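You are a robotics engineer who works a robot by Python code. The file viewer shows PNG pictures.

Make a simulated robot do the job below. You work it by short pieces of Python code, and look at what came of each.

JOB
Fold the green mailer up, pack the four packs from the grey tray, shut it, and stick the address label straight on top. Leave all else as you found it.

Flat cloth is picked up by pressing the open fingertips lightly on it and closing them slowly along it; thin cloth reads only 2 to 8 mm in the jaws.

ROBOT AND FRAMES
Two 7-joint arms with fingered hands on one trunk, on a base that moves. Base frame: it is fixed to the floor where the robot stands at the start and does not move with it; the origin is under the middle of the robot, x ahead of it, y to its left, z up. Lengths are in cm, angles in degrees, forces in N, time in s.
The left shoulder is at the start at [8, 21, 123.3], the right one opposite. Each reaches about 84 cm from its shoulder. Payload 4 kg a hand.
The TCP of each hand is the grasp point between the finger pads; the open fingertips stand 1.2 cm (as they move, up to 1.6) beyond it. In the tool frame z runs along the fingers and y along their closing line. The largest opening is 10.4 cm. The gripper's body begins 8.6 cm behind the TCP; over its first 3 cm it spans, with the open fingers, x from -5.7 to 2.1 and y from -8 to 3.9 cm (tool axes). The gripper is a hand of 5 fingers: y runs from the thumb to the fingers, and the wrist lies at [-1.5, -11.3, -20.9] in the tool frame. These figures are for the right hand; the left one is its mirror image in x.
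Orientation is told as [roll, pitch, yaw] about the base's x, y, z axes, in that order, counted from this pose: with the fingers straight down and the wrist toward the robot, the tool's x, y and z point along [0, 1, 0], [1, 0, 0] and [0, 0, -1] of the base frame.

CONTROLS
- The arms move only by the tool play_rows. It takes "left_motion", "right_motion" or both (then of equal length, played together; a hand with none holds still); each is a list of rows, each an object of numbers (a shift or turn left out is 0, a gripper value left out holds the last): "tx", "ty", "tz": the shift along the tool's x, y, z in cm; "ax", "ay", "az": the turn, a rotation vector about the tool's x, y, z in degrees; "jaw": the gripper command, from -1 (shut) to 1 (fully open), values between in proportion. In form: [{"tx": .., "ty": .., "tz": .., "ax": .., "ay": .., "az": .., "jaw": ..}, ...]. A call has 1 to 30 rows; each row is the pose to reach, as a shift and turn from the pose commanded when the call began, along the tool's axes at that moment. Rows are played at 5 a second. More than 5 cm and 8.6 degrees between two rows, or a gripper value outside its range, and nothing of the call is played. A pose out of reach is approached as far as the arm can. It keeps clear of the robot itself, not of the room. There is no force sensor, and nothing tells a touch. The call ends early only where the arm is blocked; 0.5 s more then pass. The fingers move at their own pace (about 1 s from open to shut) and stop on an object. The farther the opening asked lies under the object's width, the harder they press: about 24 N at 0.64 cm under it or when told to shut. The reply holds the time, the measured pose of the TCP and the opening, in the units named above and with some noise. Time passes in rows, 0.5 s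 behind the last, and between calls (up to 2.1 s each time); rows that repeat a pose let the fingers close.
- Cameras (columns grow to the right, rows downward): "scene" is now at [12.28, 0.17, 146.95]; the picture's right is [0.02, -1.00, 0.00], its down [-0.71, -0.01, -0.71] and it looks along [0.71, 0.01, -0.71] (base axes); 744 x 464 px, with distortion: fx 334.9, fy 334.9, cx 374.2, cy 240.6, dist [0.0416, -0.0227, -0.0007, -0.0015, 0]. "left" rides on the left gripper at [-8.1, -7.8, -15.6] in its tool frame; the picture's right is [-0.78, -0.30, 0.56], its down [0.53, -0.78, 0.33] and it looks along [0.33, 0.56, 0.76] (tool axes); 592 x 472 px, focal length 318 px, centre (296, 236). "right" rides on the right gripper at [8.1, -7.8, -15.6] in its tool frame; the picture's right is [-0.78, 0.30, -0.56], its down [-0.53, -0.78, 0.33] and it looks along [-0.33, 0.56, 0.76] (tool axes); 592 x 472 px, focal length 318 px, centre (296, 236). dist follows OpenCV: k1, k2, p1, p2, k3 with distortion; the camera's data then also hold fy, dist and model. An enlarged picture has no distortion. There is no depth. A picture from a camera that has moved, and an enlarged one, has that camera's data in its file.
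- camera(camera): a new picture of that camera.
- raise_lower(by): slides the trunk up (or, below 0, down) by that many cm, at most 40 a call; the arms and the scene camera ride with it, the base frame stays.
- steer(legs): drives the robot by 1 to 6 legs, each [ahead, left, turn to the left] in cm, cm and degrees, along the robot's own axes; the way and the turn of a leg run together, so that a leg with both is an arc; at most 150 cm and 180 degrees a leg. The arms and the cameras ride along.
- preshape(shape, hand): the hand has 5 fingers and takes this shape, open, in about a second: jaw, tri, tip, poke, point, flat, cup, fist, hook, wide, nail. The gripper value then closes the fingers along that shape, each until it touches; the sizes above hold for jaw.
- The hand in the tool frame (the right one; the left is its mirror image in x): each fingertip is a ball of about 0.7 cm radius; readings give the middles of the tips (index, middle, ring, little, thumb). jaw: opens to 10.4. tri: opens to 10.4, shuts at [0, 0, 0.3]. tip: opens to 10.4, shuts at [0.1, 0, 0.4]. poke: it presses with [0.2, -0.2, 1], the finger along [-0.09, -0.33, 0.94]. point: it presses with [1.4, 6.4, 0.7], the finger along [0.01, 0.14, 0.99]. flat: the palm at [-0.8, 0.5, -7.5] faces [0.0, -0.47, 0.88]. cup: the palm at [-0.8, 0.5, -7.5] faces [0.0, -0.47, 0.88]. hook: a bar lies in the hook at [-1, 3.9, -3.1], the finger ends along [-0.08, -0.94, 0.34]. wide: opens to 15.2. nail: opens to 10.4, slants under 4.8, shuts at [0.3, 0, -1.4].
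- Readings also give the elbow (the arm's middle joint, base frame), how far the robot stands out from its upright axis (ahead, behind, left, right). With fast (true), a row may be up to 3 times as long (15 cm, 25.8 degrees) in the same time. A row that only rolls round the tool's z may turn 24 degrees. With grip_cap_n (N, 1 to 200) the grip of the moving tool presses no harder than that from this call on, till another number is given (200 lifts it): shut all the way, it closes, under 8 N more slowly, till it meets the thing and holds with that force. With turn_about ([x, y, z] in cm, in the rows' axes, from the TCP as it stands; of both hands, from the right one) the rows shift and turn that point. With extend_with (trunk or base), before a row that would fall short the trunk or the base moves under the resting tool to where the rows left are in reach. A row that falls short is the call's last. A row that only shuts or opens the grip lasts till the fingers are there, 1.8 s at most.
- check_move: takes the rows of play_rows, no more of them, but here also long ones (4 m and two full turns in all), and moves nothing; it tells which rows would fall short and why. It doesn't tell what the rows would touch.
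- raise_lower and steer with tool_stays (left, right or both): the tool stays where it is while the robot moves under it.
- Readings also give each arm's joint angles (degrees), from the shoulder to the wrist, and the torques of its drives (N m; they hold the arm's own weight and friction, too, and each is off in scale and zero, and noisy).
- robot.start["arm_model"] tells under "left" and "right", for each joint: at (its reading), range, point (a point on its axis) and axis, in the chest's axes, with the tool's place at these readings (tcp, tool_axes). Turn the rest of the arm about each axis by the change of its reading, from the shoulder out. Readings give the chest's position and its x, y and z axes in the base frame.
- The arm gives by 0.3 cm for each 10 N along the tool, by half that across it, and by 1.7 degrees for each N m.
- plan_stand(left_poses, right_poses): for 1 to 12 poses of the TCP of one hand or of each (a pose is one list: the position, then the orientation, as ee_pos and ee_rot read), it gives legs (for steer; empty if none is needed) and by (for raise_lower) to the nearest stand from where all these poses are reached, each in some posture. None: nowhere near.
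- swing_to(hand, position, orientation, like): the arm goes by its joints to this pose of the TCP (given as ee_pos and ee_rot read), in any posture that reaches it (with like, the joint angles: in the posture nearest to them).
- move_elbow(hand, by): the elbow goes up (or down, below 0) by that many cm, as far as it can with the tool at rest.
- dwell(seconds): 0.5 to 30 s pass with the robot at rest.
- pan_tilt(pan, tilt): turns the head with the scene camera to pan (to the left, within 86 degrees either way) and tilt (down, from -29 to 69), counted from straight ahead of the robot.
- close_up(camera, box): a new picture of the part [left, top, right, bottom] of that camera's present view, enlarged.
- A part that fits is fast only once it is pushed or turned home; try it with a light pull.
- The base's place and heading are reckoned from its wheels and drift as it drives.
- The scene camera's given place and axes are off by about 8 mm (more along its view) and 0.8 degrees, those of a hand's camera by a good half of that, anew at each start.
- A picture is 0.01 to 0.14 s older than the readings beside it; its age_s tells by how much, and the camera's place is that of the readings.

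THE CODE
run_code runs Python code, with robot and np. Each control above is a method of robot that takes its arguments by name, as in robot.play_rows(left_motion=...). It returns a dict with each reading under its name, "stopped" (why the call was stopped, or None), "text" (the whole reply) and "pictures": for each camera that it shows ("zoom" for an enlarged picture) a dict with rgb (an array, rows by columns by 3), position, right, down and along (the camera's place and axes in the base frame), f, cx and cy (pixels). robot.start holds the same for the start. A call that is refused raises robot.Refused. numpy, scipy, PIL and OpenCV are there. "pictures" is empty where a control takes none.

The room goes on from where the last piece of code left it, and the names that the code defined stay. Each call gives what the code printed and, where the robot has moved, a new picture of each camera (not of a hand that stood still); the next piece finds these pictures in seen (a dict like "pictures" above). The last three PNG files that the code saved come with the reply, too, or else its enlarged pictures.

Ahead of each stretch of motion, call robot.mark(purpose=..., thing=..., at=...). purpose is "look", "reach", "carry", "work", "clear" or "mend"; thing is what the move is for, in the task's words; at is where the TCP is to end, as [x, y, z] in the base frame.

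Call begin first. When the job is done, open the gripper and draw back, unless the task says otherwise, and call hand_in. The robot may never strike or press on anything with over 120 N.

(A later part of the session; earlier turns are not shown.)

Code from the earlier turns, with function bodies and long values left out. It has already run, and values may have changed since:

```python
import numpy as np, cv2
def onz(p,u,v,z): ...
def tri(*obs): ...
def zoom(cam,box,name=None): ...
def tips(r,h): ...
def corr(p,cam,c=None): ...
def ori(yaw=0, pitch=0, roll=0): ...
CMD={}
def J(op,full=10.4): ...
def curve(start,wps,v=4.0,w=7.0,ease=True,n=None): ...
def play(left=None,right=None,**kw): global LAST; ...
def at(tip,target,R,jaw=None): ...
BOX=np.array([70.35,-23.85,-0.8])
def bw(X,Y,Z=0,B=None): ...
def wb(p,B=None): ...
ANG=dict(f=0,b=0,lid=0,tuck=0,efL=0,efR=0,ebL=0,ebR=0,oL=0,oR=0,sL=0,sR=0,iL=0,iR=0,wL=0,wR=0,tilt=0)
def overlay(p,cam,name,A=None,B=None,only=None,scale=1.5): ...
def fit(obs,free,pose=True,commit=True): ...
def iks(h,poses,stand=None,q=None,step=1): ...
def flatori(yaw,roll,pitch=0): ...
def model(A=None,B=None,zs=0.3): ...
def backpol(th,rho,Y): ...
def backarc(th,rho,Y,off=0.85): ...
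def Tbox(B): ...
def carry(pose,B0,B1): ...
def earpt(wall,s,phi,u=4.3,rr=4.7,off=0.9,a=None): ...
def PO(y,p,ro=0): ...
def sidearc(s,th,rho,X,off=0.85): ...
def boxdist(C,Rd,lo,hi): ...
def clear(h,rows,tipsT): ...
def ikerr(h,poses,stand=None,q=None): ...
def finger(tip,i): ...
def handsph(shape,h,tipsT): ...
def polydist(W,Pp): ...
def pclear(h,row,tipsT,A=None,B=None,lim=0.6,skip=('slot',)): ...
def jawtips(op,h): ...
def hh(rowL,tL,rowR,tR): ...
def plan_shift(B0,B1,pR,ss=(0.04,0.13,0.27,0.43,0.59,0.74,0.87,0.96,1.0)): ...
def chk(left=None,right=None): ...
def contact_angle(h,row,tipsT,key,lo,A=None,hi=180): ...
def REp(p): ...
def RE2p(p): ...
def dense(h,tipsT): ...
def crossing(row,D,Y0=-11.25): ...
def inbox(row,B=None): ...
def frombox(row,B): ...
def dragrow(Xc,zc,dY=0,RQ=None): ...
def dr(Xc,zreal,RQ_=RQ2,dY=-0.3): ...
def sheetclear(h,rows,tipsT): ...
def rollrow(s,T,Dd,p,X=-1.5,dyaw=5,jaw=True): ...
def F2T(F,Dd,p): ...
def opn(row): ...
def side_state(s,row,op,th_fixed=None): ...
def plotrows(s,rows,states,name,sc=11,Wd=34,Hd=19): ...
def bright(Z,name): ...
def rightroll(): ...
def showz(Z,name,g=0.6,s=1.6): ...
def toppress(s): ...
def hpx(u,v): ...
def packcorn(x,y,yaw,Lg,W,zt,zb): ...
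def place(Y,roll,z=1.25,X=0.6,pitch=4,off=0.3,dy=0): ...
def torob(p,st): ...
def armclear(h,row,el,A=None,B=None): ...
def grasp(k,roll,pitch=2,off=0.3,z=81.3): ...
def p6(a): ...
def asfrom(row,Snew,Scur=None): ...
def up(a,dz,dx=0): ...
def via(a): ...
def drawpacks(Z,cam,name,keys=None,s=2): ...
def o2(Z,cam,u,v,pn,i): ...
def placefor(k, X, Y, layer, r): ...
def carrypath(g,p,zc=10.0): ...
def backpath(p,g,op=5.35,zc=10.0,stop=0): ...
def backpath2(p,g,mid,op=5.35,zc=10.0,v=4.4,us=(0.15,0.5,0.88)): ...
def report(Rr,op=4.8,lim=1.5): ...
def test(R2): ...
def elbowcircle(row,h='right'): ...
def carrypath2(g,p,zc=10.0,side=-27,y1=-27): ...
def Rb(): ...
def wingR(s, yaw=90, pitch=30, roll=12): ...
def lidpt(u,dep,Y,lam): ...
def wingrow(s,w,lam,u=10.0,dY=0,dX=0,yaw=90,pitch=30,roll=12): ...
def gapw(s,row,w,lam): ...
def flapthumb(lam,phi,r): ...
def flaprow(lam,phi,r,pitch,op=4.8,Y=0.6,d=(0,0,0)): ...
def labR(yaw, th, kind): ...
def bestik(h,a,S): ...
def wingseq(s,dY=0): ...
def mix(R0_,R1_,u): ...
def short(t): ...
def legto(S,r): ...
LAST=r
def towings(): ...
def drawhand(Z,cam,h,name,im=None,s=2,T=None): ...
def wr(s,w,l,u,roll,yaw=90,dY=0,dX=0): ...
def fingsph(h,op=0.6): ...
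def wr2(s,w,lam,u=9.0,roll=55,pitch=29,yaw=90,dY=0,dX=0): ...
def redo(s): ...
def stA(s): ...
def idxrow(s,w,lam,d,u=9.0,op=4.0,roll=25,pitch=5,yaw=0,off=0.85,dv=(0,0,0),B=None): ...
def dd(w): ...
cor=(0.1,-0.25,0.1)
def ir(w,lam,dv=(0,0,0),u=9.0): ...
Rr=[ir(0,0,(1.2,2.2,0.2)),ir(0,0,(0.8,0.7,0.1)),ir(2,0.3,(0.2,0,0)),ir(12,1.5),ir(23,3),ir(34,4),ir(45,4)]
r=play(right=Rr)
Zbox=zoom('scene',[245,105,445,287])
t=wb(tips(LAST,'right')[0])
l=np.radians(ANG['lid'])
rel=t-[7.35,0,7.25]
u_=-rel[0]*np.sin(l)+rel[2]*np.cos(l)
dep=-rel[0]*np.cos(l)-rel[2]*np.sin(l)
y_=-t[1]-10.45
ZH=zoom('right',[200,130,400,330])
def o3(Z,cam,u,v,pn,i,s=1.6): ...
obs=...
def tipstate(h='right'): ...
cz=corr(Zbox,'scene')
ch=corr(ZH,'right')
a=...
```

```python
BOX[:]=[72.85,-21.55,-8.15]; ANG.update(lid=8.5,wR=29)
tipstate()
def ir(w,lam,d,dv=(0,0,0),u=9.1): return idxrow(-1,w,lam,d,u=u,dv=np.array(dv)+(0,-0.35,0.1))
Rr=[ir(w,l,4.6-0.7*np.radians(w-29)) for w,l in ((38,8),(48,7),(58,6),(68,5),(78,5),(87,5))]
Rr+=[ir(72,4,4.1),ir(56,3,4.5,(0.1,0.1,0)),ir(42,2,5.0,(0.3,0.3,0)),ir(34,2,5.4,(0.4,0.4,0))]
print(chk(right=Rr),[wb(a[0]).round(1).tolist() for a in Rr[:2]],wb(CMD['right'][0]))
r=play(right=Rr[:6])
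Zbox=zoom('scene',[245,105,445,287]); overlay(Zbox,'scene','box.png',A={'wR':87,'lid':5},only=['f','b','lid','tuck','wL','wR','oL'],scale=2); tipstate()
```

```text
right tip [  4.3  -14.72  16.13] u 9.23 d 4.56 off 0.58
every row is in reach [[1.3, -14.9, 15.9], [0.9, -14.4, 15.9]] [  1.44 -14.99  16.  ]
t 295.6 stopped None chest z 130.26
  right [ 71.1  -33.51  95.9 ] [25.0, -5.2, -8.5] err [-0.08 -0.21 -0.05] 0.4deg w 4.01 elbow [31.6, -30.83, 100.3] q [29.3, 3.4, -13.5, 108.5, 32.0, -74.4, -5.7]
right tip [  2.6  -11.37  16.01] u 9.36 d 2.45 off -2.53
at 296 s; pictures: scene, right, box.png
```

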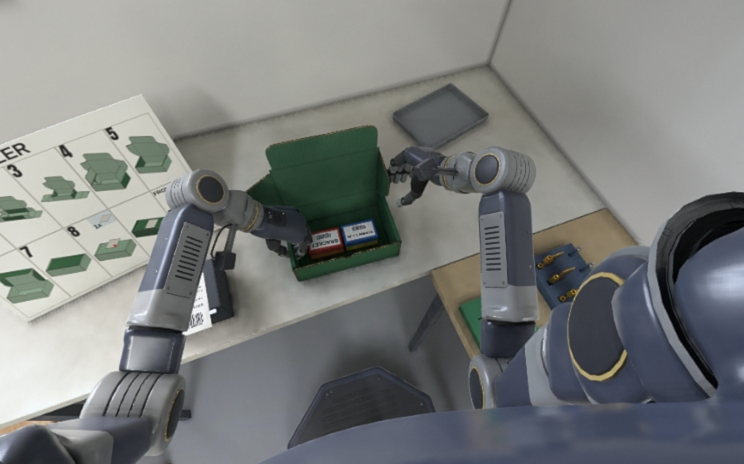

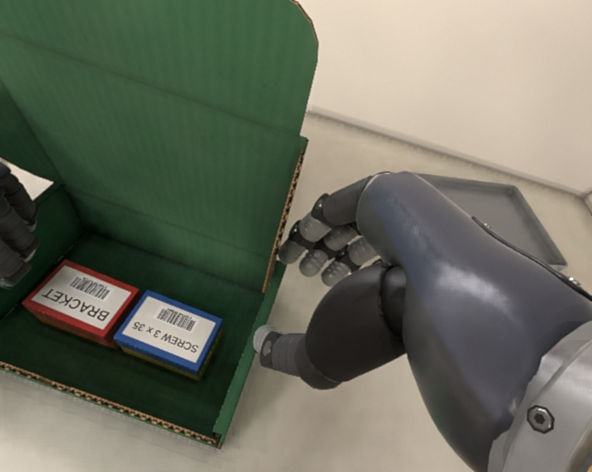

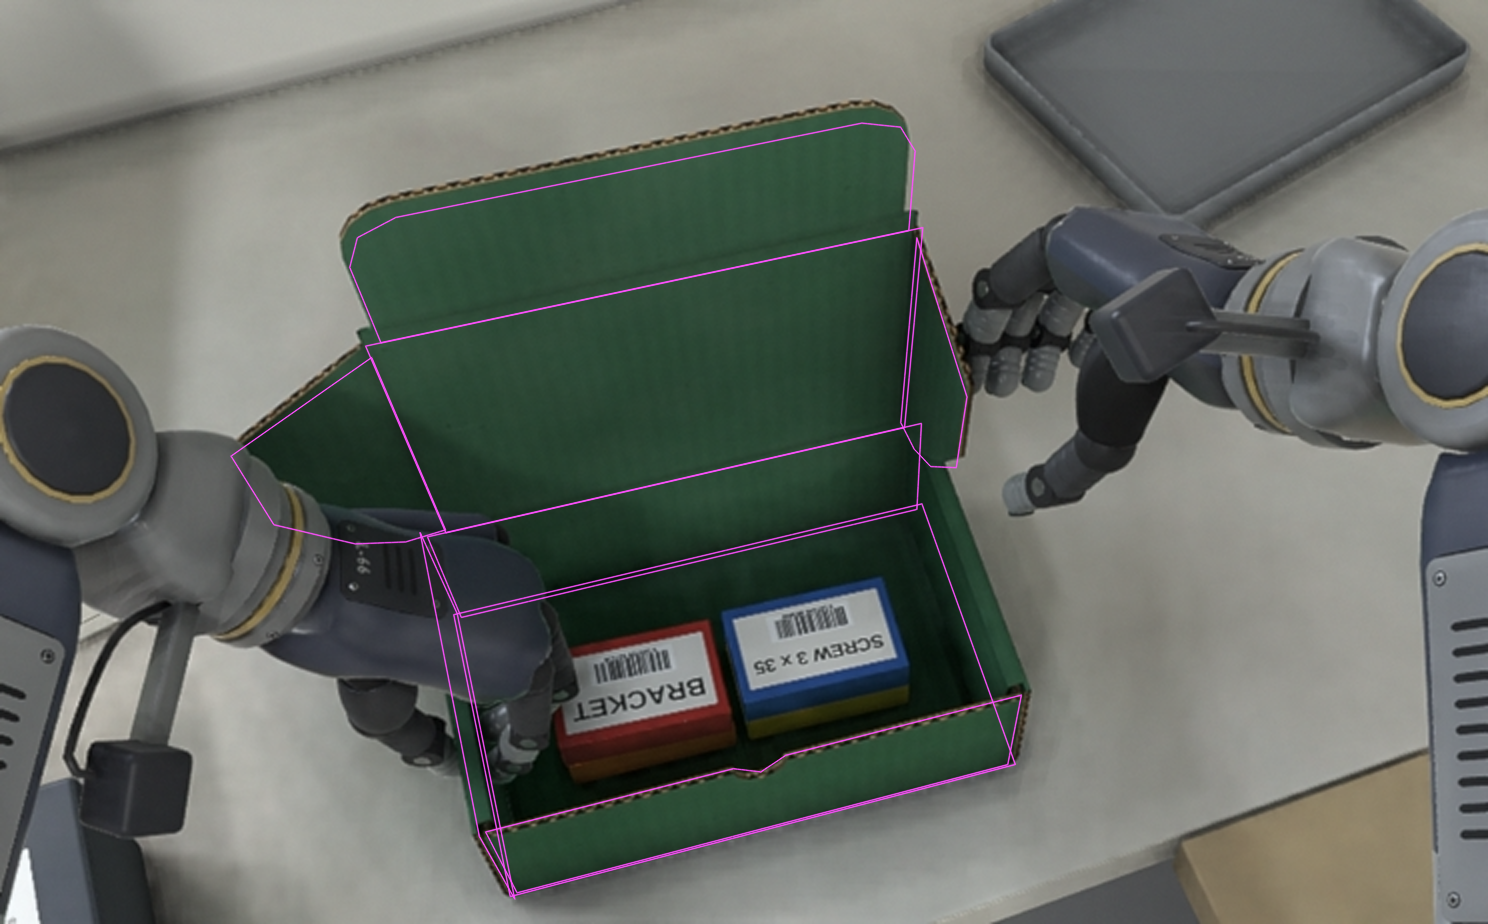

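```python
Rr=[ir(74,3,4.1),ir(60,2,4.5,(0.1,0.1,0),u=9.3),ir(46,1,5.0,(0.2,0.2,0),u=9.6),ir(36,1,5.6,(0.4,0.4,0),u=9.8),ir(33,0.5,5.75,(0.4,0.4,0),u=9.8)]
def edgerow(w,lam,beta,gap=0,u=9.8,dv=(0,0,0),pitch=5):
    b=np.radians(beta); return idxrow(1,w,lam,6.05+(0.7+gap)*np.cos(b),u=u,off=0.15+(0.7+gap)*np.sin(b),dv=dv,pitch=pitch)
cL=CMD['left']; pl=wb(cL[0]); e=edgerow(14,0.3,30,gap=1.2); j=J(3.6)
L=[(cL[0],cL[1],None)]*2+[(cL[0]+[0,0,0.4],cL[1],j)]*2+curve((cL[0]+[0,0,0.4],cL[1]),[(bw(pl[0],pl[1]+0.2,9.3),cL[1],j),(bw(-3,15.5,13),mix(cL[1],e[1],0.3),J(4)),(bw(-0.5,20,16),mix(cL[1],e[1],0.75),J(4)),e],v=3.5,w=7.5)
c=chk(left=L,right=Rr); print(len(L),len(Rr),c); ok=True
for i,a in enumerate(L): 
    p_=pclear('left',a,jawtips(3.8,'left'),A={'lid':0.5,'wR':40},lim=1.3,skip=('slot','base','e'))
    if p_: print('L',i,p_); ok&=not any(x.startswith('wL') and float(x.split()[-1])<0.8 for x in p_)
clear('left',L,jawtips(3.6,'left')); iks('left',L[::4]+[e])
fin=[edgerow(45,3,60),idxrow(1,98,8,5.8,u=9.8),idxrow(1,98,46,5.8,u=9.8,pitch=22)]; finR=[idxrow(-1,45,3,5.5,u=9.8),idxrow(-1,98,8,5.0,u=9.8),idxrow(-1,98,46,5.0,u=9.8,pitch=22)]
print(chk(left=L+fin,right=Rr+[Rr[-1]]*(len(L)-len(Rr))+finR),[hh(a,jawtips(4,'left'),b,jawtips(4,'right')) for a,b in zip(fin,finR)])
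```

```text
22 5 every row is in reach
L 0 ['iL:tip0 1.2']
L 1 ['iL:tip0 1.2']
L 2 ['iL:tip0 1.2']
L 3 ['iL:tip0 1.2']
L 4 ['iL:tip0 1.3']
L 11 ['wL:f3.1 1.3']
L 20 ['wL:tip0 1.1']
L 21 ['wL:tip0 1.2']
left {'disp': np.float64(8.4), 'board': np.float64(30.8), 'rack': np.float64(43.7)} lowest 3.92
[71.59 -9.94 85.15] q [ 22.  28. -47.  73.  53. -83. -74.] e 0.0 elb [ 50.  16. 103.] wrist [ 75.  -0. 107.]
[71.6  -9.91 86.97] q [ 28.  32. -57.  76.  58. -81. -69.] e 0.0 elb [ 52.  18. 104.] wrist [ 75.  -0. 108.]
[71.85 -7.31 92.08] q [ 42.  32. -64.  88.  61. -80. -51.] e 0.0 elb [ 49.  21. 104.] wrist [ 73.   5. 113.]
[72.76 -3.89 94.28] q [ 57.  25. -65.  97.  56. -78. -35.] e 0.0 elb [ 44.  21. 103.] wrist [ 70.  10. 113.]
[74.92 -1.71 95.87] q [ 60.  16. -58. 103.  46. -75. -18.] e 0.0 elb [ 41.  18. 101.] wrist [ 68.  12. 114.]
[78.76 -3.06 96.85] q [ 51.  15. -54. 103.  30. -67.  12.] e 0.0 elb [ 42.  17. 101.] wrist [ 68.   9. 114.]
[79.28 -3.38 96.92] q [ 48.  15. -52. 103.  28. -66.  15.] e 0.0 elb [ 42.  16. 101.] wrist [ 68.   9. 114.]
every row is in reach [(np.float64(25.8), 'cam', 'cam'), (np.float64(16.4), 'cam', 'cam'), (np.float64(16.4), 'cam', 'cam')]
at 296 s; pictures: scene
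```

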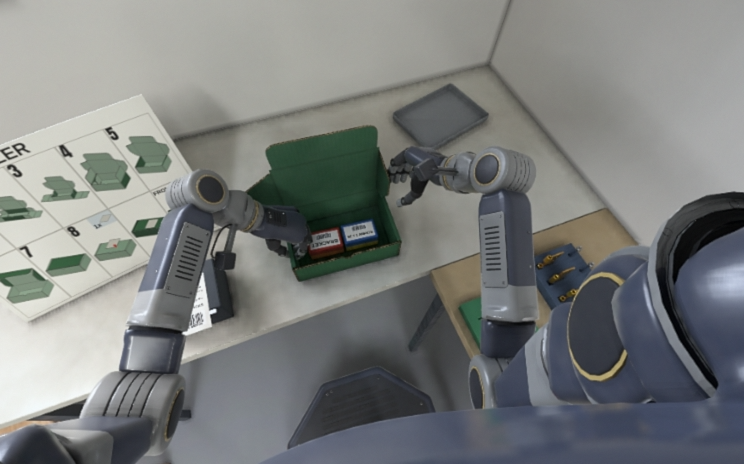

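```python
L=[(cL[0],cL[1],None)]*2+[(cL[0]+[0,0,0.3],cL[1],None),(cL[0]+[0,0,0.4],cL[1],j),(cL[0]+[0,0,0.4],cL[1],j)]+L[4:]
robot.mark(purpose='reach',thing='left wing of the lid',at=[float(x) for x in e[0]])
r=play(left=L,right=Rr)
Zbox=zoom('scene',[230,105,430,287]); showz(Zbox,'box.png',s=2)
ZHL=zoom('left',[180,110,440,340]); showz(ZHL,'hl.png',s=1.6)
ZHR=zoom('right',[152,110,412,340]); showz(ZHR,'hr.png',s=1.6)
```

```text
t 300.8 stopped None chest z 130.33
  left [79.28 -3.57 97.19] [-24.7, -5.1, -8.4] err [ 0.   -0.19  0.27] 0.4deg w 3.78 elbow [41.24, 12.4, 100.2] q [21.5, 10.7, -21.0, 104.3, 24.4, -70.5, 8.9]
  right [ 72.96 -38.3   97.01] [25.1, -5.2, -8.4] err [-0.05 -0.06  0.01] 0.3deg w 4.04 elbow [35.46, -33.38, 100.38] q [32.3, 11.7, -10.3, 102.0, 36.6, -78.8, -9.5]
at 301 s; pictures: scene, right, left, box.png, hl.png, hr.png
```

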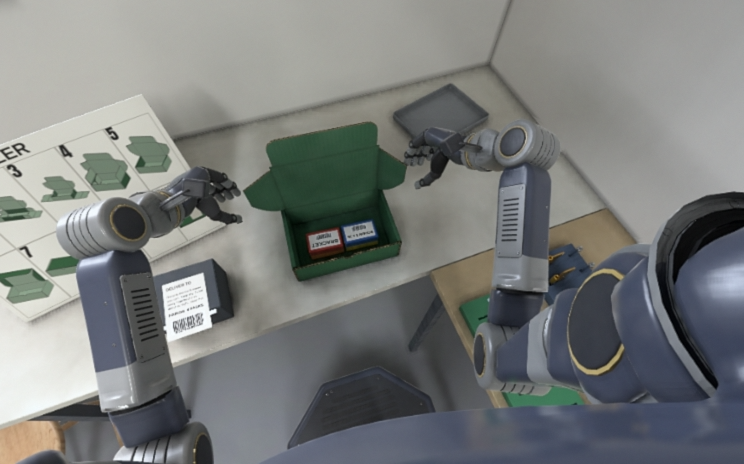

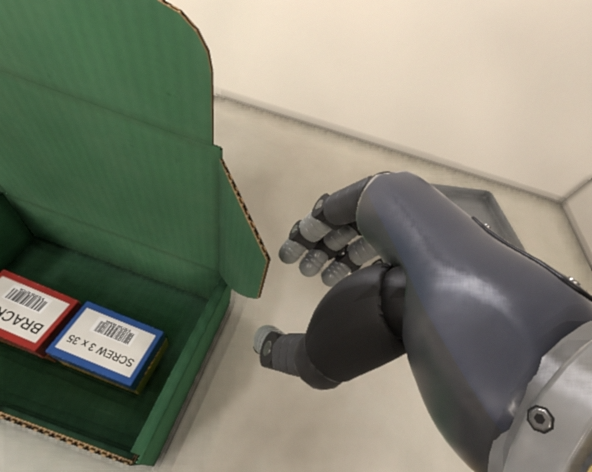

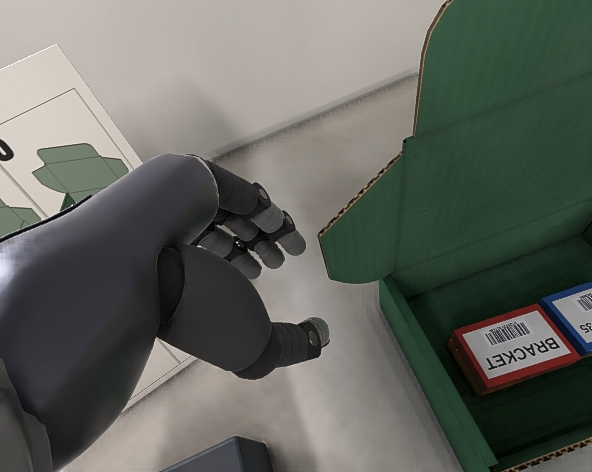

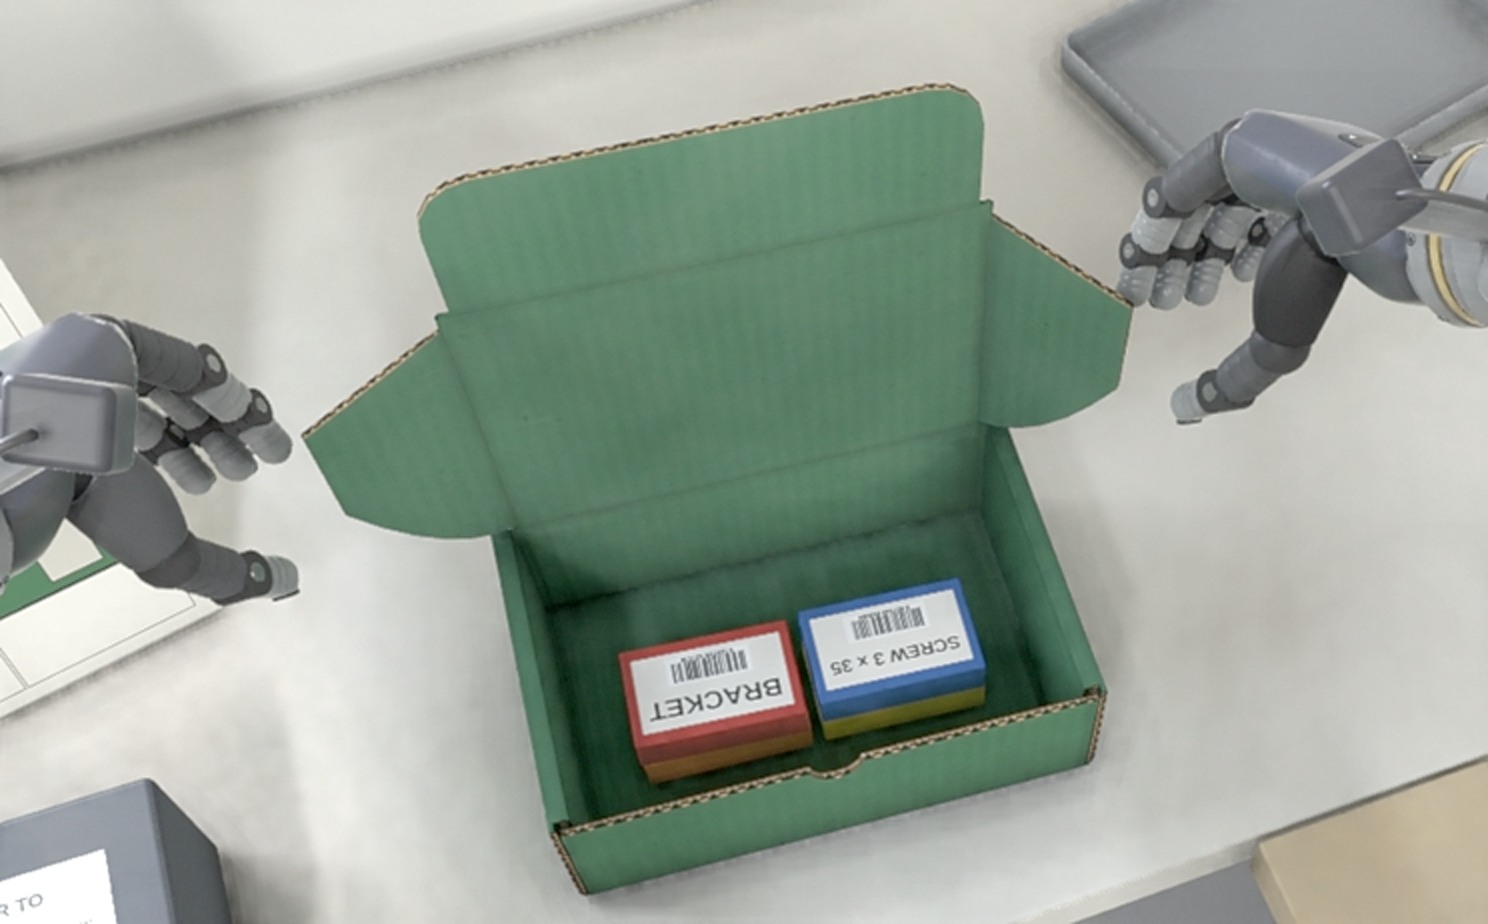

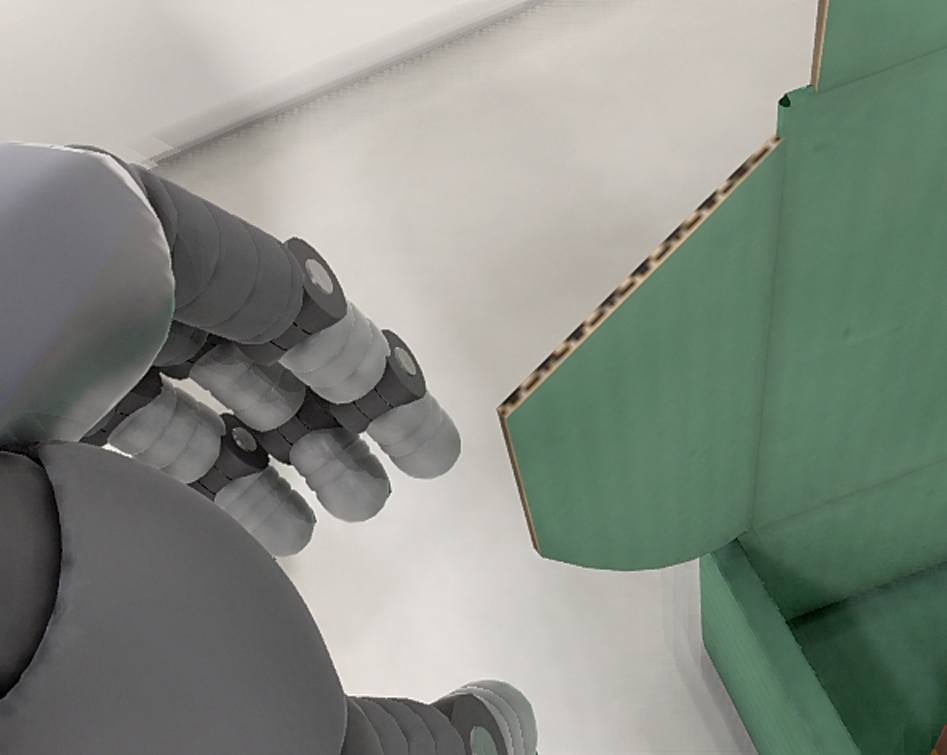

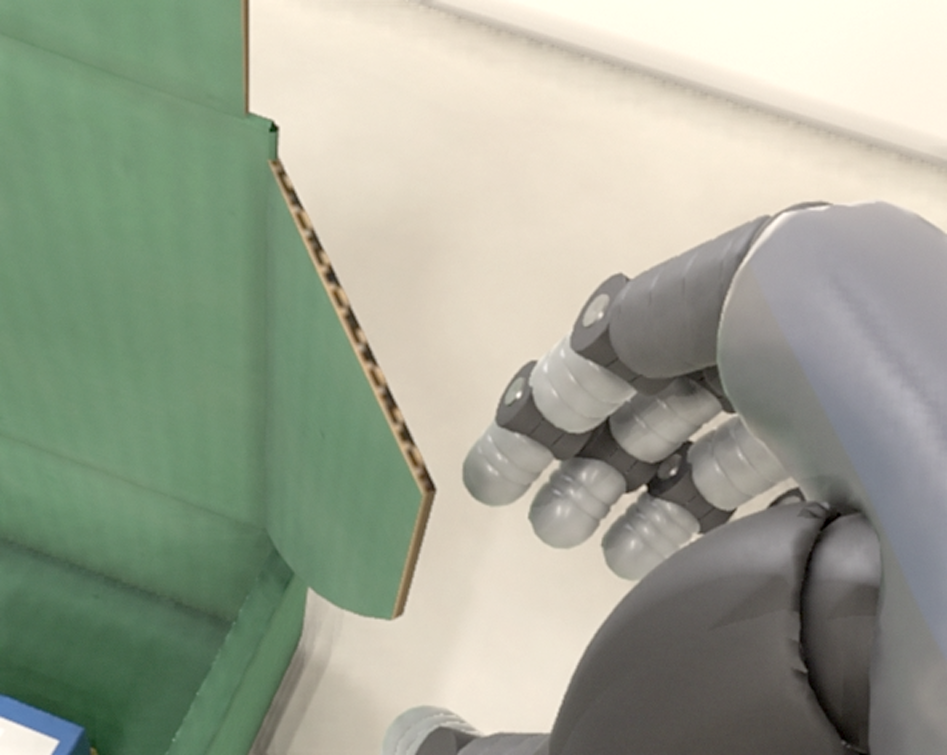

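```python
cz=corr(Zbox,'scene'); cl=corr(ZHL,'left'); crr=corr(ZHR,'right')
def t2(a,c,b,s=1.6):
    p_,e_=tri((cz,)+hpx(*a),(c,(b[0]+.5)/s-.5,(b[1]+.5)/s-.5)); return wb(p_),e_
PT={}
for nm,a,c,b in (('L4',(304,437),cl,(502,414)),('L3',(344,514),cl,(538,553)),('L5',(438,334),cl,(778,140)),('Llid',(437,316),cl,(785,101)),('Ltip',(273,444),cl,(428,447)),
                 ('R4',(1132,305),crr,(430,491)),('R3',(1119,388),crr,(398,617)),('R5',(992,215),crr,(275,163)),('Rlid',(991,203),crr,(274,127)),('Rtip',(1134,286),crr,(495,472))):
    PT[nm],e_=t2(a,c,b); print(nm,PT[nm].round(2),e_[0])
print('tips by readings',wb(tips(LAST,'left')[0]).round(2),wb(tips(LAST,'right')[0]).round(2))
for nm,(u,v),z in (('fL',(563,834),87.2),('fR',(1097,698),87.2),('bL',(494,535),87.35),('bR',(1010,429),87.35)): print(nm,wb(onz(cz,*hpx(u,v),z)).round(2))
```

```text
L4 [ 6.05 16.47 17.99] 0.02
L3 [ 5.88 16.51 13.06] 0.02
L5 [ 7.12 10.64 20.87] 0.11
Llid [ 7.33 10.46 21.5 ] 0.06
Ltip [ 6.95 17.93 16.76] 0.06
R4 [  2.91 -14.95  19.09] 0.06
R3 [  3.14 -14.96  13.73] 0.14
R5 [  6.72 -10.42  21.31] 0.03
Rlid [  6.73 -10.36  22.01] 0.06
Rtip [  4.69 -15.8   17.84] 0.01
tips by readings [ 6.52 18.02 17.38] [  5.15 -15.83  17.19]
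fL [-7.39 11.24  7.2 ]
fR [ -7.41 -11.17   7.2 ]
bL [ 7.28 11.63  7.35]
bR [  6.63 -11.65   7.35]
at 301 s; pictures: none, as the robot has not moved
```

```python
f16=lambda b:((b[0]+.5)/1.6-.5,(b[1]+.5)/1.6-.5)
for nm,a,c,b,z in (('L4',(304,437),cl,(502,414),98.85),('L3',(344,514),cl,(538,553),93.5),('L5',(438,334),cl,(778,140),100.9),('Ltip',(273,444),cl,(428,447),tips(LAST,'left')[0][2]),
                 ('R4',(1132,305),crr,(430,491),98.85),('R3',(1119,388),crr,(398,617),93.5),('R5',(992,215),crr,(275,163),100.9),('Rtip',(1134,286),crr,(495,472),tips(LAST,'right')[0][2])):
    print(nm,'scene',wb(onz(cz,*hpx(*a),z)).round(2),'hand',wb(onz(c,*f16(b),z)).round(2))
print('tips by readings',wb(tips(LAST,'left')[0]).round(2),wb(tips(LAST,'right')[0]).round(2))
```

```text
L4 scene [ 5.31 16.27 18.85] hand [ 5.42 16.55 18.85]
L3 scene [ 5.53 16.42 13.5 ] hand [ 5.66 16.53 13.5 ]
L5 scene [ 6.96 10.61 20.9 ] hand [ 7.25 10.63 20.9 ]
Ltip scene [ 6.51 17.76 17.38] hand [ 6.42 17.94 17.38]
R4 scene [  3.02 -15.04  18.85] hand [  3.13 -14.91  18.85]
R3 scene [  3.15 -15.08  13.5 ] hand [  3.39 -14.89  13.5 ]
R5 scene [  7.05 -10.53  20.9 ] hand [  7.2  -10.23  20.9 ]
Rtip scene [  5.21 -16.05  17.19] hand [  5.14 -15.79  17.19]
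tips by readings [ 6.52 18.02 17.38] [  5.15 -15.83  17.19]
at 301 s; pictures: none, as the robot has not moved
```

```python
BOX[:2]=bw(0,0.22)[:2]; ANG.update(lid=0.8,wL=16,wR=41)
def lrow(w,lam,gap=0,pitch=5,u=9.8):
    beta=38+(w-16); dv=(0,0.05,-0.25)
    return edgerow(w,lam,beta,gap,u=u,dv=dv,pitch=pitch) if beta<90 else idxrow(1,w,lam,6.05-0.7*np.radians(beta-90),u=u,dv=dv,pitch=pitch)
def rrow(w,lam,gap=0,pitch=5,u=9.8): return idxrow(-1,w,lam,5.45-0.7*np.radians(w-41),u=u,off=0.85+gap,dv=(0,-0.25,0),pitch=pitch)
L=[lrow(16,0.8,0.45),lrow(16,0.8,0.0),lrow(23,1.2),lrow(32,1.8),lrow(41,2.3),lrow(50,2.8)]
Rr=[rrow(41,0.8,0.45),rrow(41,0.8,0.0),rrow(46,1.2),rrow(50,1.8),rrow(54,2.3),rrow(58,2.8)]
print(chk(left=L,right=Rr),[wb(a[0]+a[1]@jawtips(4,'left')[0]).round(2).tolist() for a in L[:3]],[wb(a[0]+a[1]@jawtips(4,'right')[0]).round(2).tolist() for a in Rr[:3]])
robot.mark(purpose='work',thing='wings of the lid',at=[float(x) for x in Rr[-1][0]])
r=play(left=L,right=Rr)
Zbox=zoom('scene',[230,105,430,287]); overlay(Zbox,'scene','box.png',A={'wL':50,'wR':58,'lid':2.8},only=['f','b','lid','tuck','wL','wR'],scale=2)
```

```text
every row is in reach [[6.12, 17.42, 16.78], [5.95, 17.01, 16.78], [5.18, 16.78, 16.76]] [[4.62, -15.17, 17.01], [4.28, -14.87, 17.01], [3.86, -14.55, 16.98]]
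t 302.5 stopped None chest z 130.33
  left [75.02 -5.68 96.77] [-25.2, -4.9, -8.0] err [ 0.01 -0.07  0.32] 0.3deg w 4.08 elbow [37.23, 11.66, 100.43] q [19.4, 2.4, -22.6, 111.4, 19.6, -68.9, 11.5]
  right [ 70.96 -35.77  96.71] [25.1, -5.1, -8.3] err [-0.04 -0.15 -0.  ] 0.2deg w 4.07 elbow [32.88, -31.46, 100.29] q [31.2, 5.8, -11.0, 107.7, 34.7, -77.9, -8.4]
at 302 s; pictures: scene, right, left, box.png
```

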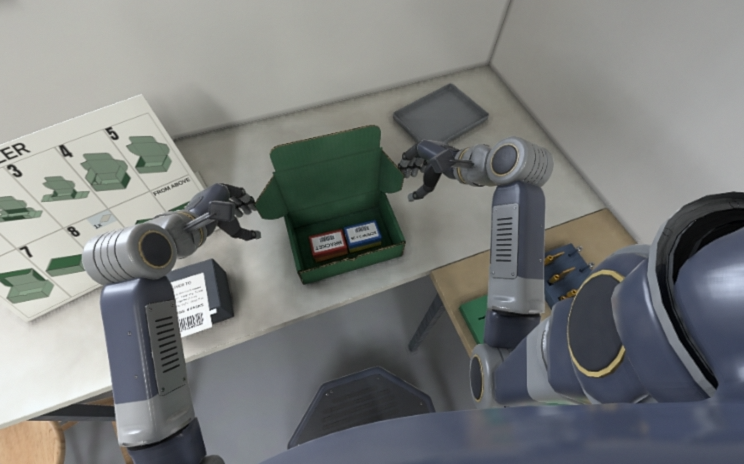

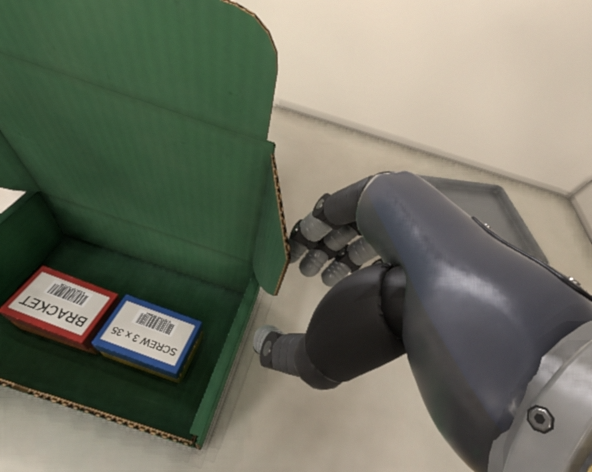

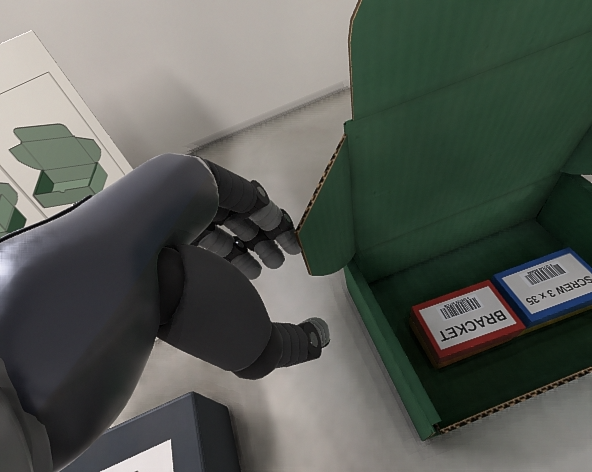

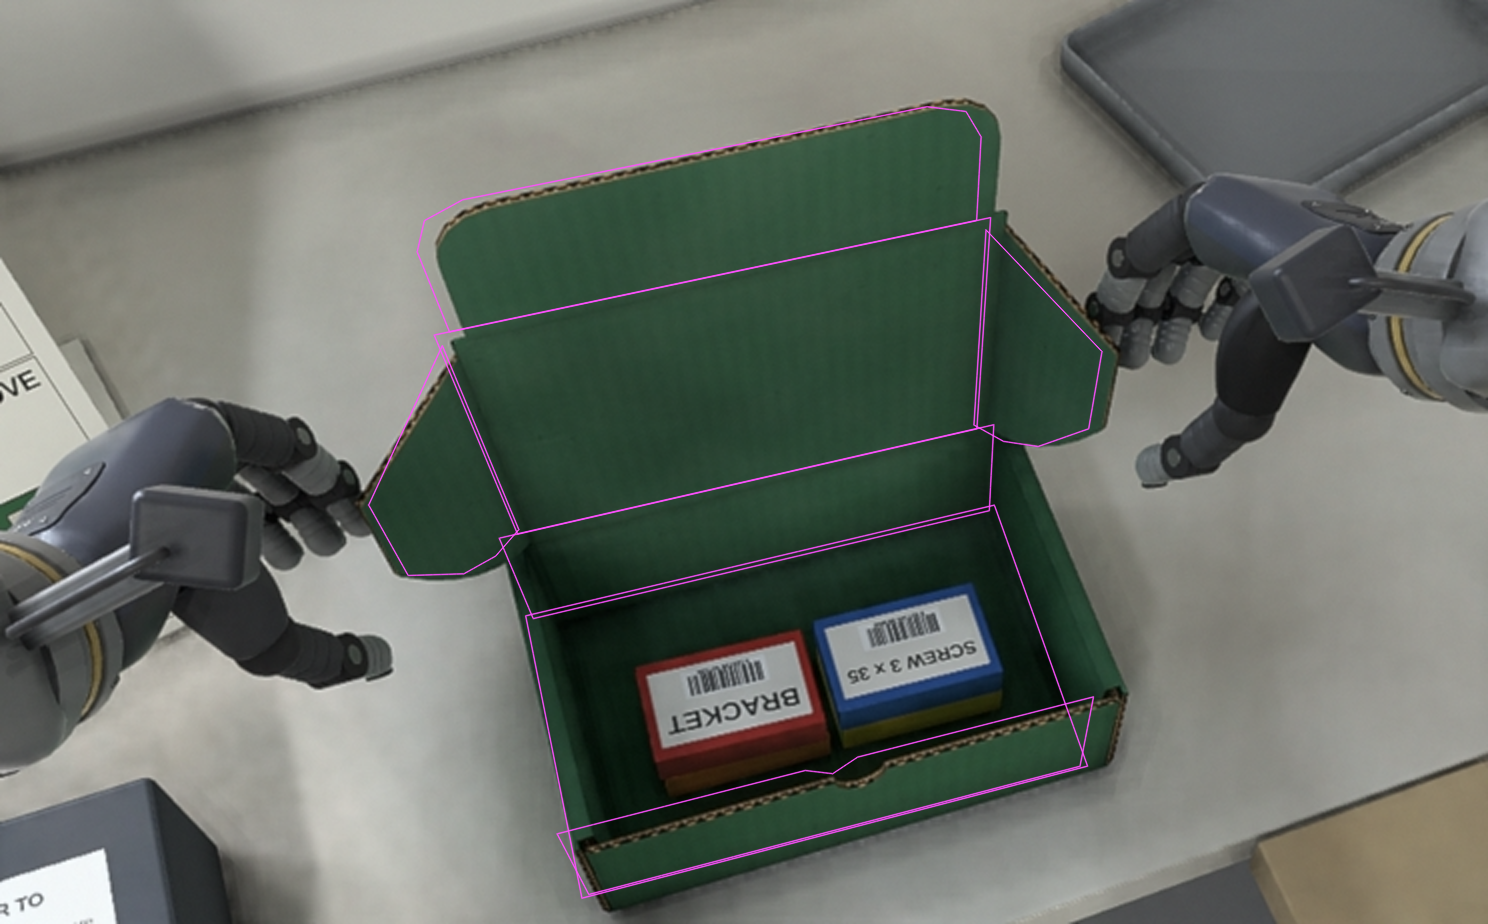

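```python
L=[lrow(w,l) for w,l in ((59,3),(68,3.5),(77,4),(86,4.5),(94,5),(101,5.5))]
Rr=[rrow(w,l) for w,l in ((65,3),(72,3.5),(80,4),(87,4.5),(95,5),(102,5.5))]
print(chk(left=L,right=Rr))
r=play(left=L,right=Rr)
Zbox=zoom('scene',[230,105,430,287]); showz(Zbox,'box.png',s=2)
ZHL=zoom('left',[180,110,440,340]); showz(ZHL,'hl.png',s=1.6)
ZHR=zoom('right',[152,110,412,340]); showz(ZHR,'hr.png',s=1.6)
```

```text
every row is in reach
t 304.1 stopped None chest z 130.24
  left [ 72.44 -10.32  96.36] [-25.2, -4.9, -8.0] err [-0.03 -0.13  0.28] 0.3deg w 3.94 elbow [36.01, 11.62, 100.19] q [13.6, -0.4, -27.8, 113.0, 10.4, -65.6, 21.4]
  right [ 70.18 -32.04  96.38] [25.0, -5.0, -8.4] err [-0.12 -0.2  -0.04] 0.2deg w 4.02 elbow [30.72, -30.17, 100.04] q [27.8, 1.1, -13.8, 111.6, 30.4, -74.4, -4.1]
at 304 s; pictures: scene, right, left, box.png, hl.png, hr.png
```

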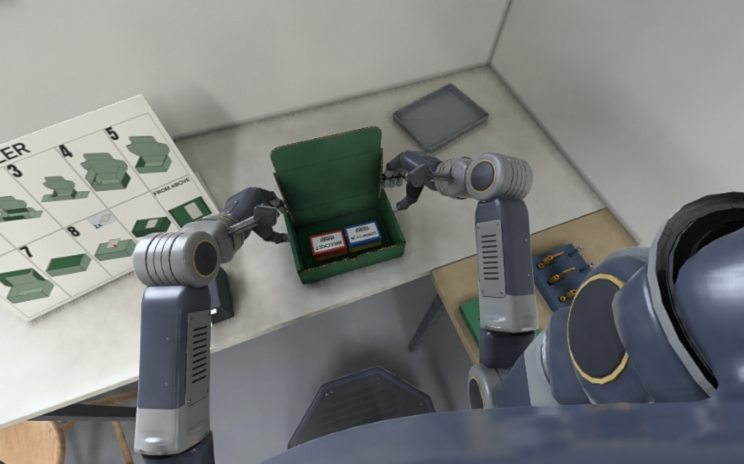

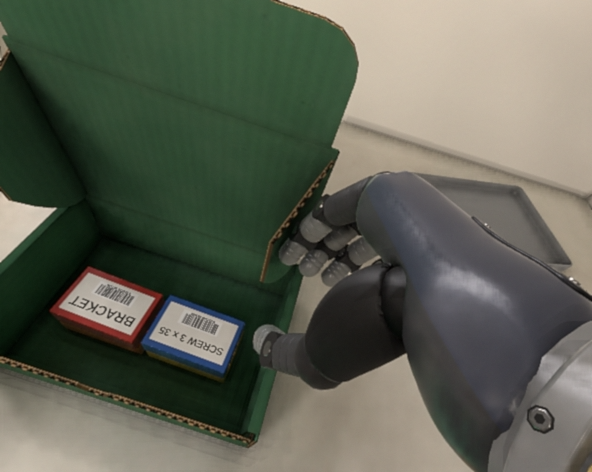

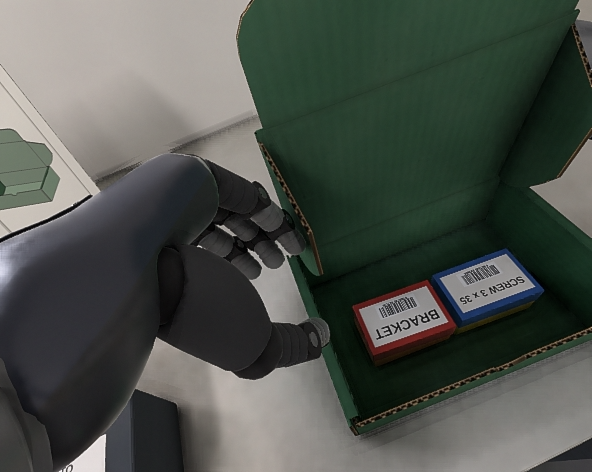

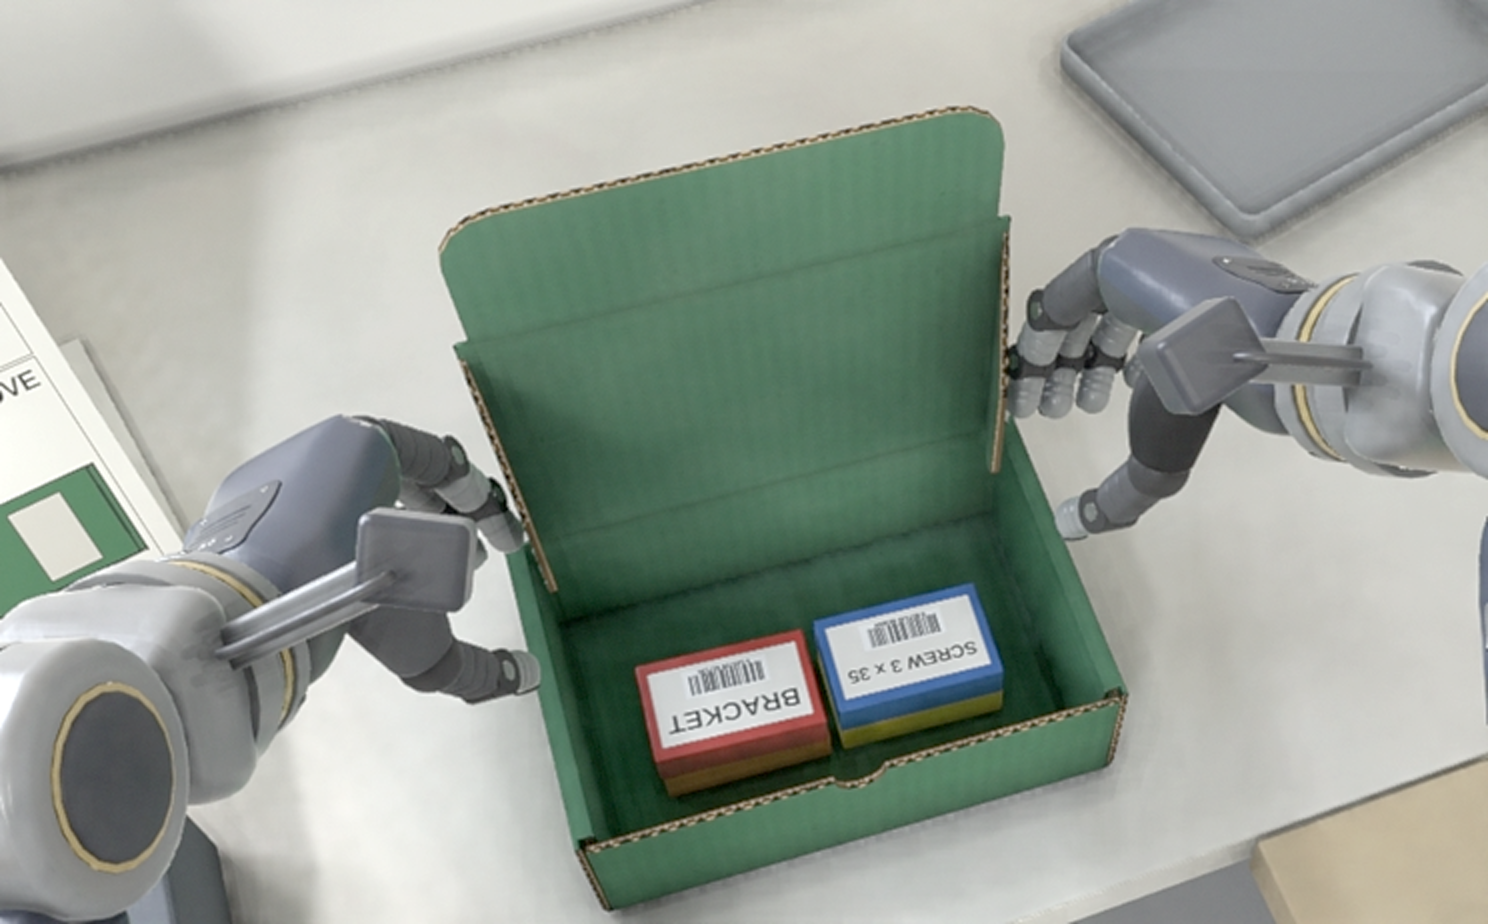

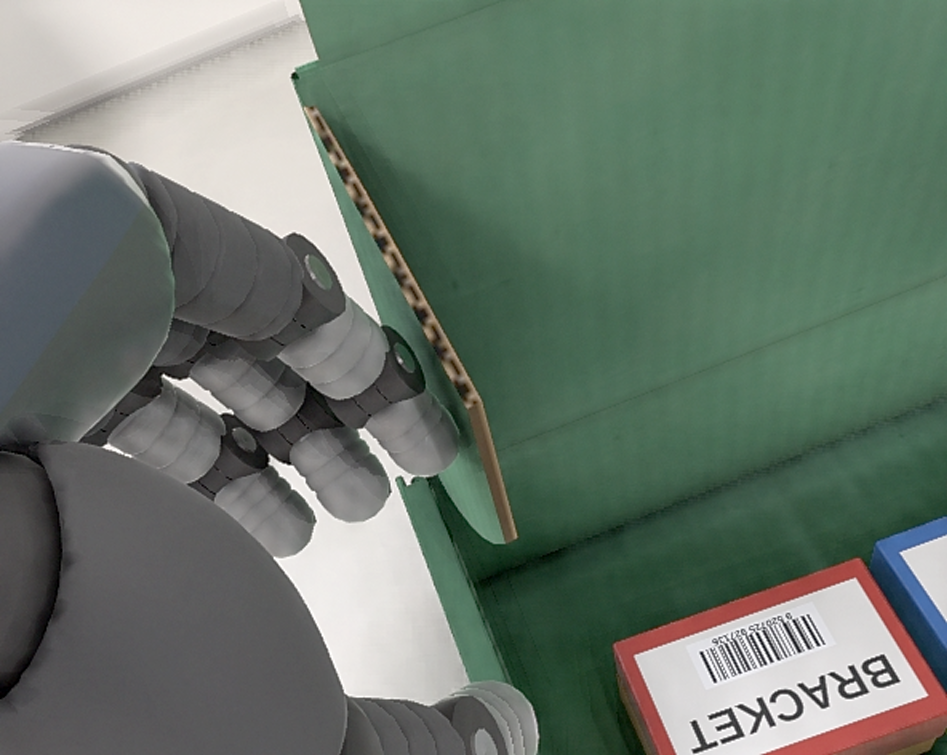

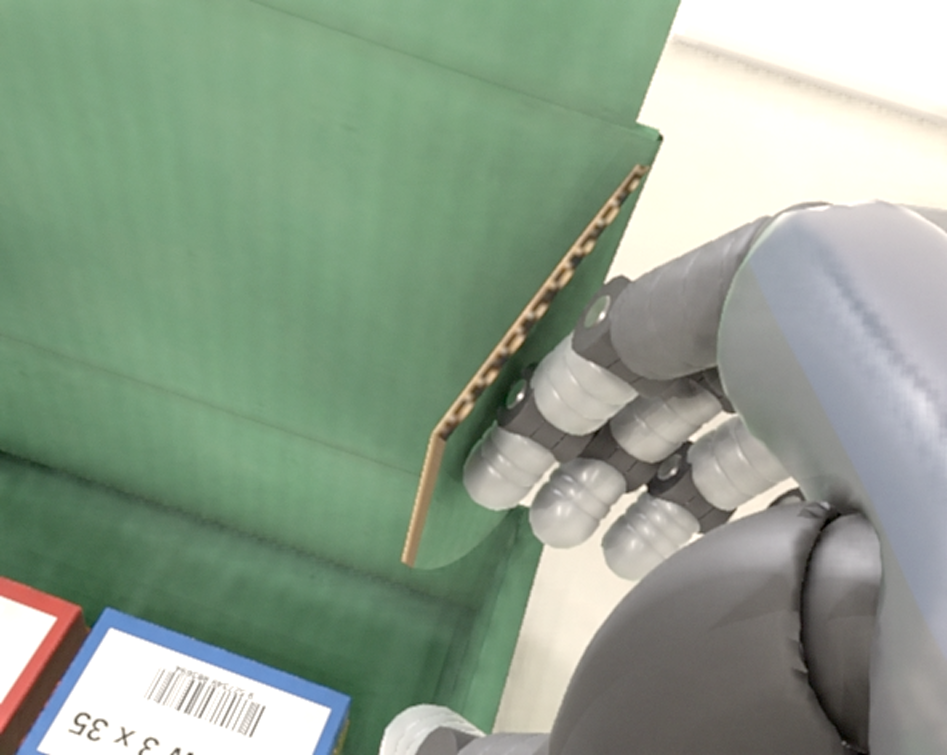

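```python
ANG.update(wL=95,wR=100,lid=3); Bk=BOX.copy()
obs=[o2(Zbox,'scene',588,850,'f',1),o2(Zbox,'scene',1119,701,'f',5),o2(Zbox,'scene',456,346,'lid',1),o2(Zbox,'scene',1009,218,'lid',2),o2(Zbox,'scene',553,591,'wL',3),o2(Zbox,'scene',996,471,'wR',3),
 o3(ZHL,'left',475,403,'wL',4),o3(ZHL,'left',511,541,'wL',3),o3(ZHL,'left',311,107,'wL',5),o3(ZHR,'right',437,437,'wR',4),o3(ZHR,'right',408,564,'wR',3),o3(ZHR,'right',643,167,'wR',5)]
fit(obs,['lid','wL','wR']); print(Bk); tipstate('left'); tipstate('right')
cl=corr(ZHL,'left'); crr=corr(ZHR,'right')
for c,a,b in ((cl,(475,403),(311,107)),(crr,(437,437),(643,167))): print(wb(onz(c,*f16(a),98.5)).round(2),wb(onz(c,*f16(b),100.85)).round(2))
```

```text
BOX [ 72.   -21.99  -6.58] {'lid': np.float64(2.1), 'wL': np.float64(94.7), 'wR': np.float64(108.0)} res cm [0.1  0.05 0.17 0.1  0.14 0.11 0.13 0.08 0.29 0.13 0.09 0.06]
[ 72.88 -21.33  -8.15]
left tip [ 1.79 10.9  16.54] u 9.49 d 5.16 off 0.88
right tip [ 1.95 -9.6  16.45] u 9.39 d 5.07 off 0.75
[ 0.67  9.87 18.5 ] [ 6.77 10.58 20.85]
[ 0.99 -8.38 18.5 ] [  6.86 -10.31  20.85]
at 304 s; pictures: none, as the robot has not moved
```

```python
def lower(s,lam,dY,pitch,roll,op=4):
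    h='left' if s>0 else 'right'; T0=jawtips(4,h)[0]; t=wb(TIP0[h]); a=np.radians(lam-2.5); rel=t-[7.35,0,7.25]
    p=np.array([7.35+rel[0]*np.cos(a)-rel[2]*np.sin(a),t[1]+s*dY,7.25+rel[0]*np.sin(a)+rel[2]*np.cos(a)])
    return at(T0,bw(*p),ori(-8.1,pitch,-s*roll),None)
TIP0={h:CMD[h][0]+CMD[h][1]@jawtips(4,h)[0] for h in ('left','right')}
lams=[6,12,19,26,33,40,45,48]
L=[lower(1,l,-0.15*min(1,l/19),5+5*l/48,25+9*l/48) for l in lams]; Rr=[lower(-1,l,0.55*min(1,l/19),5+5*l/48,25+9*l/48) for l in lams]
print(chk(left=L,right=Rr))
for l,a,b in zip(lams,L,Rr):
    A={'lid':l,'wL':97,'wR':101}
    print(l,pclear('left',a,jawtips(4,'left'),A=A,lim=1.3,skip=('slot','base','e')),pclear('right',b,jawtips(4,'right'),A=A,lim=1.3,skip=('slot','base','e')))
clear('left',L,jawtips(4,'left')); clear('right',Rr,jawtips(4,'right'))
```

```text
every row is in reach
6 ['wL:tip0 0.2'] ['wR:tip0 -0.8']
12 ['wL:tip0 0.2'] ['wR:tip0 -0.7']
19 ['wL:tip0 0.1'] ['wR:tip0 -0.5']
26 ['wL:tip0 0.1'] ['lid:f0.1 1.1', 'wR:tip0 -0.5']
33 ['wL:tip0 0.1'] ['lid:f0.1 0.9', 'wR:tip0 -0.5']
40 ['wL:tip0 0.1'] ['lid:f0.1 0.8', 'wR:tip0 -0.5']
45 ['f:th0.0 1.0', 'wL:tip0 0.1', 'oL:th0.0 1.0', 'iL:th0.0 1.1'] ['lid:f0.1 0.8', 'wR:tip0 -0.5']
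48 ['f:th0.0 0.5', 'wL:tip0 0.1', 'oL:th0.0 0.5', 'iL:th0.0 0.8'] ['f:th0.0 0.9', 'lid:f0.1 0.8', 'wR:tip0 -0.5', 'oR:tip2 1.0', 'iR:tip1 1.0']
left {'disp': np.float64(7.6), 'board': np.float64(31.7), 'rack': np.float64(46.8)} lowest 7.35
right {'disp': np.float64(35.7), 'board': np.float64(14.5), 'rack': np.float64(16.3)} lowest 7.84
at 304 s; pictures: scene
```

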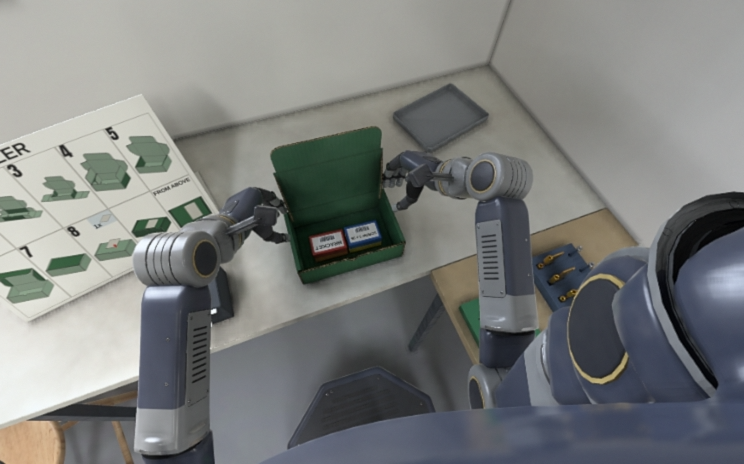

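```python
L=[lower(1,l,-0.15*min(1,l/19),5+1.5*l/48,25+8*l/48) for l in lams]; Rr=[lower(-1,l,0.65*min(1,l/19),5+1.5*l/48,25+8*l/48) for l in lams]
robot.mark(purpose='work',thing='lid, with its wings going in',at=[float(x) for x in Rr[-1][0]])
r=play(left=L,right=Rr)
Zbox=zoom('scene',[230,125,430,307]); overlay(Zbox,'scene','box.png',A={'wL':97,'wR':102,'lid':48},only=['f','lid','tuck','wL','wR'],scale=2)
```

```text
t 306.1 stopped None chest z 130.32
  left [ 67.61 -10.06  89.53] [-33.0, -6.8, -8.0] err [-0.16 -0.27  0.25] 0.3deg w 3.97 elbow [26.72, 9.98, 102.57] q [18.6, -18.6, -22.4, 108.0, 26.8, -46.4, -1.5]
  right [ 65.09 -32.02  89.91] [32.9, -6.7, -8.4] err [-0.1  -0.11  0.13] 0.4deg w 4.07 elbow [25.83, -25.44, 101.37] q [33.3, -12.2, -6.1, 105.5, 46.9, -68.3, -25.8]
at 306 s; pictures: scene, right, left, box.png
```

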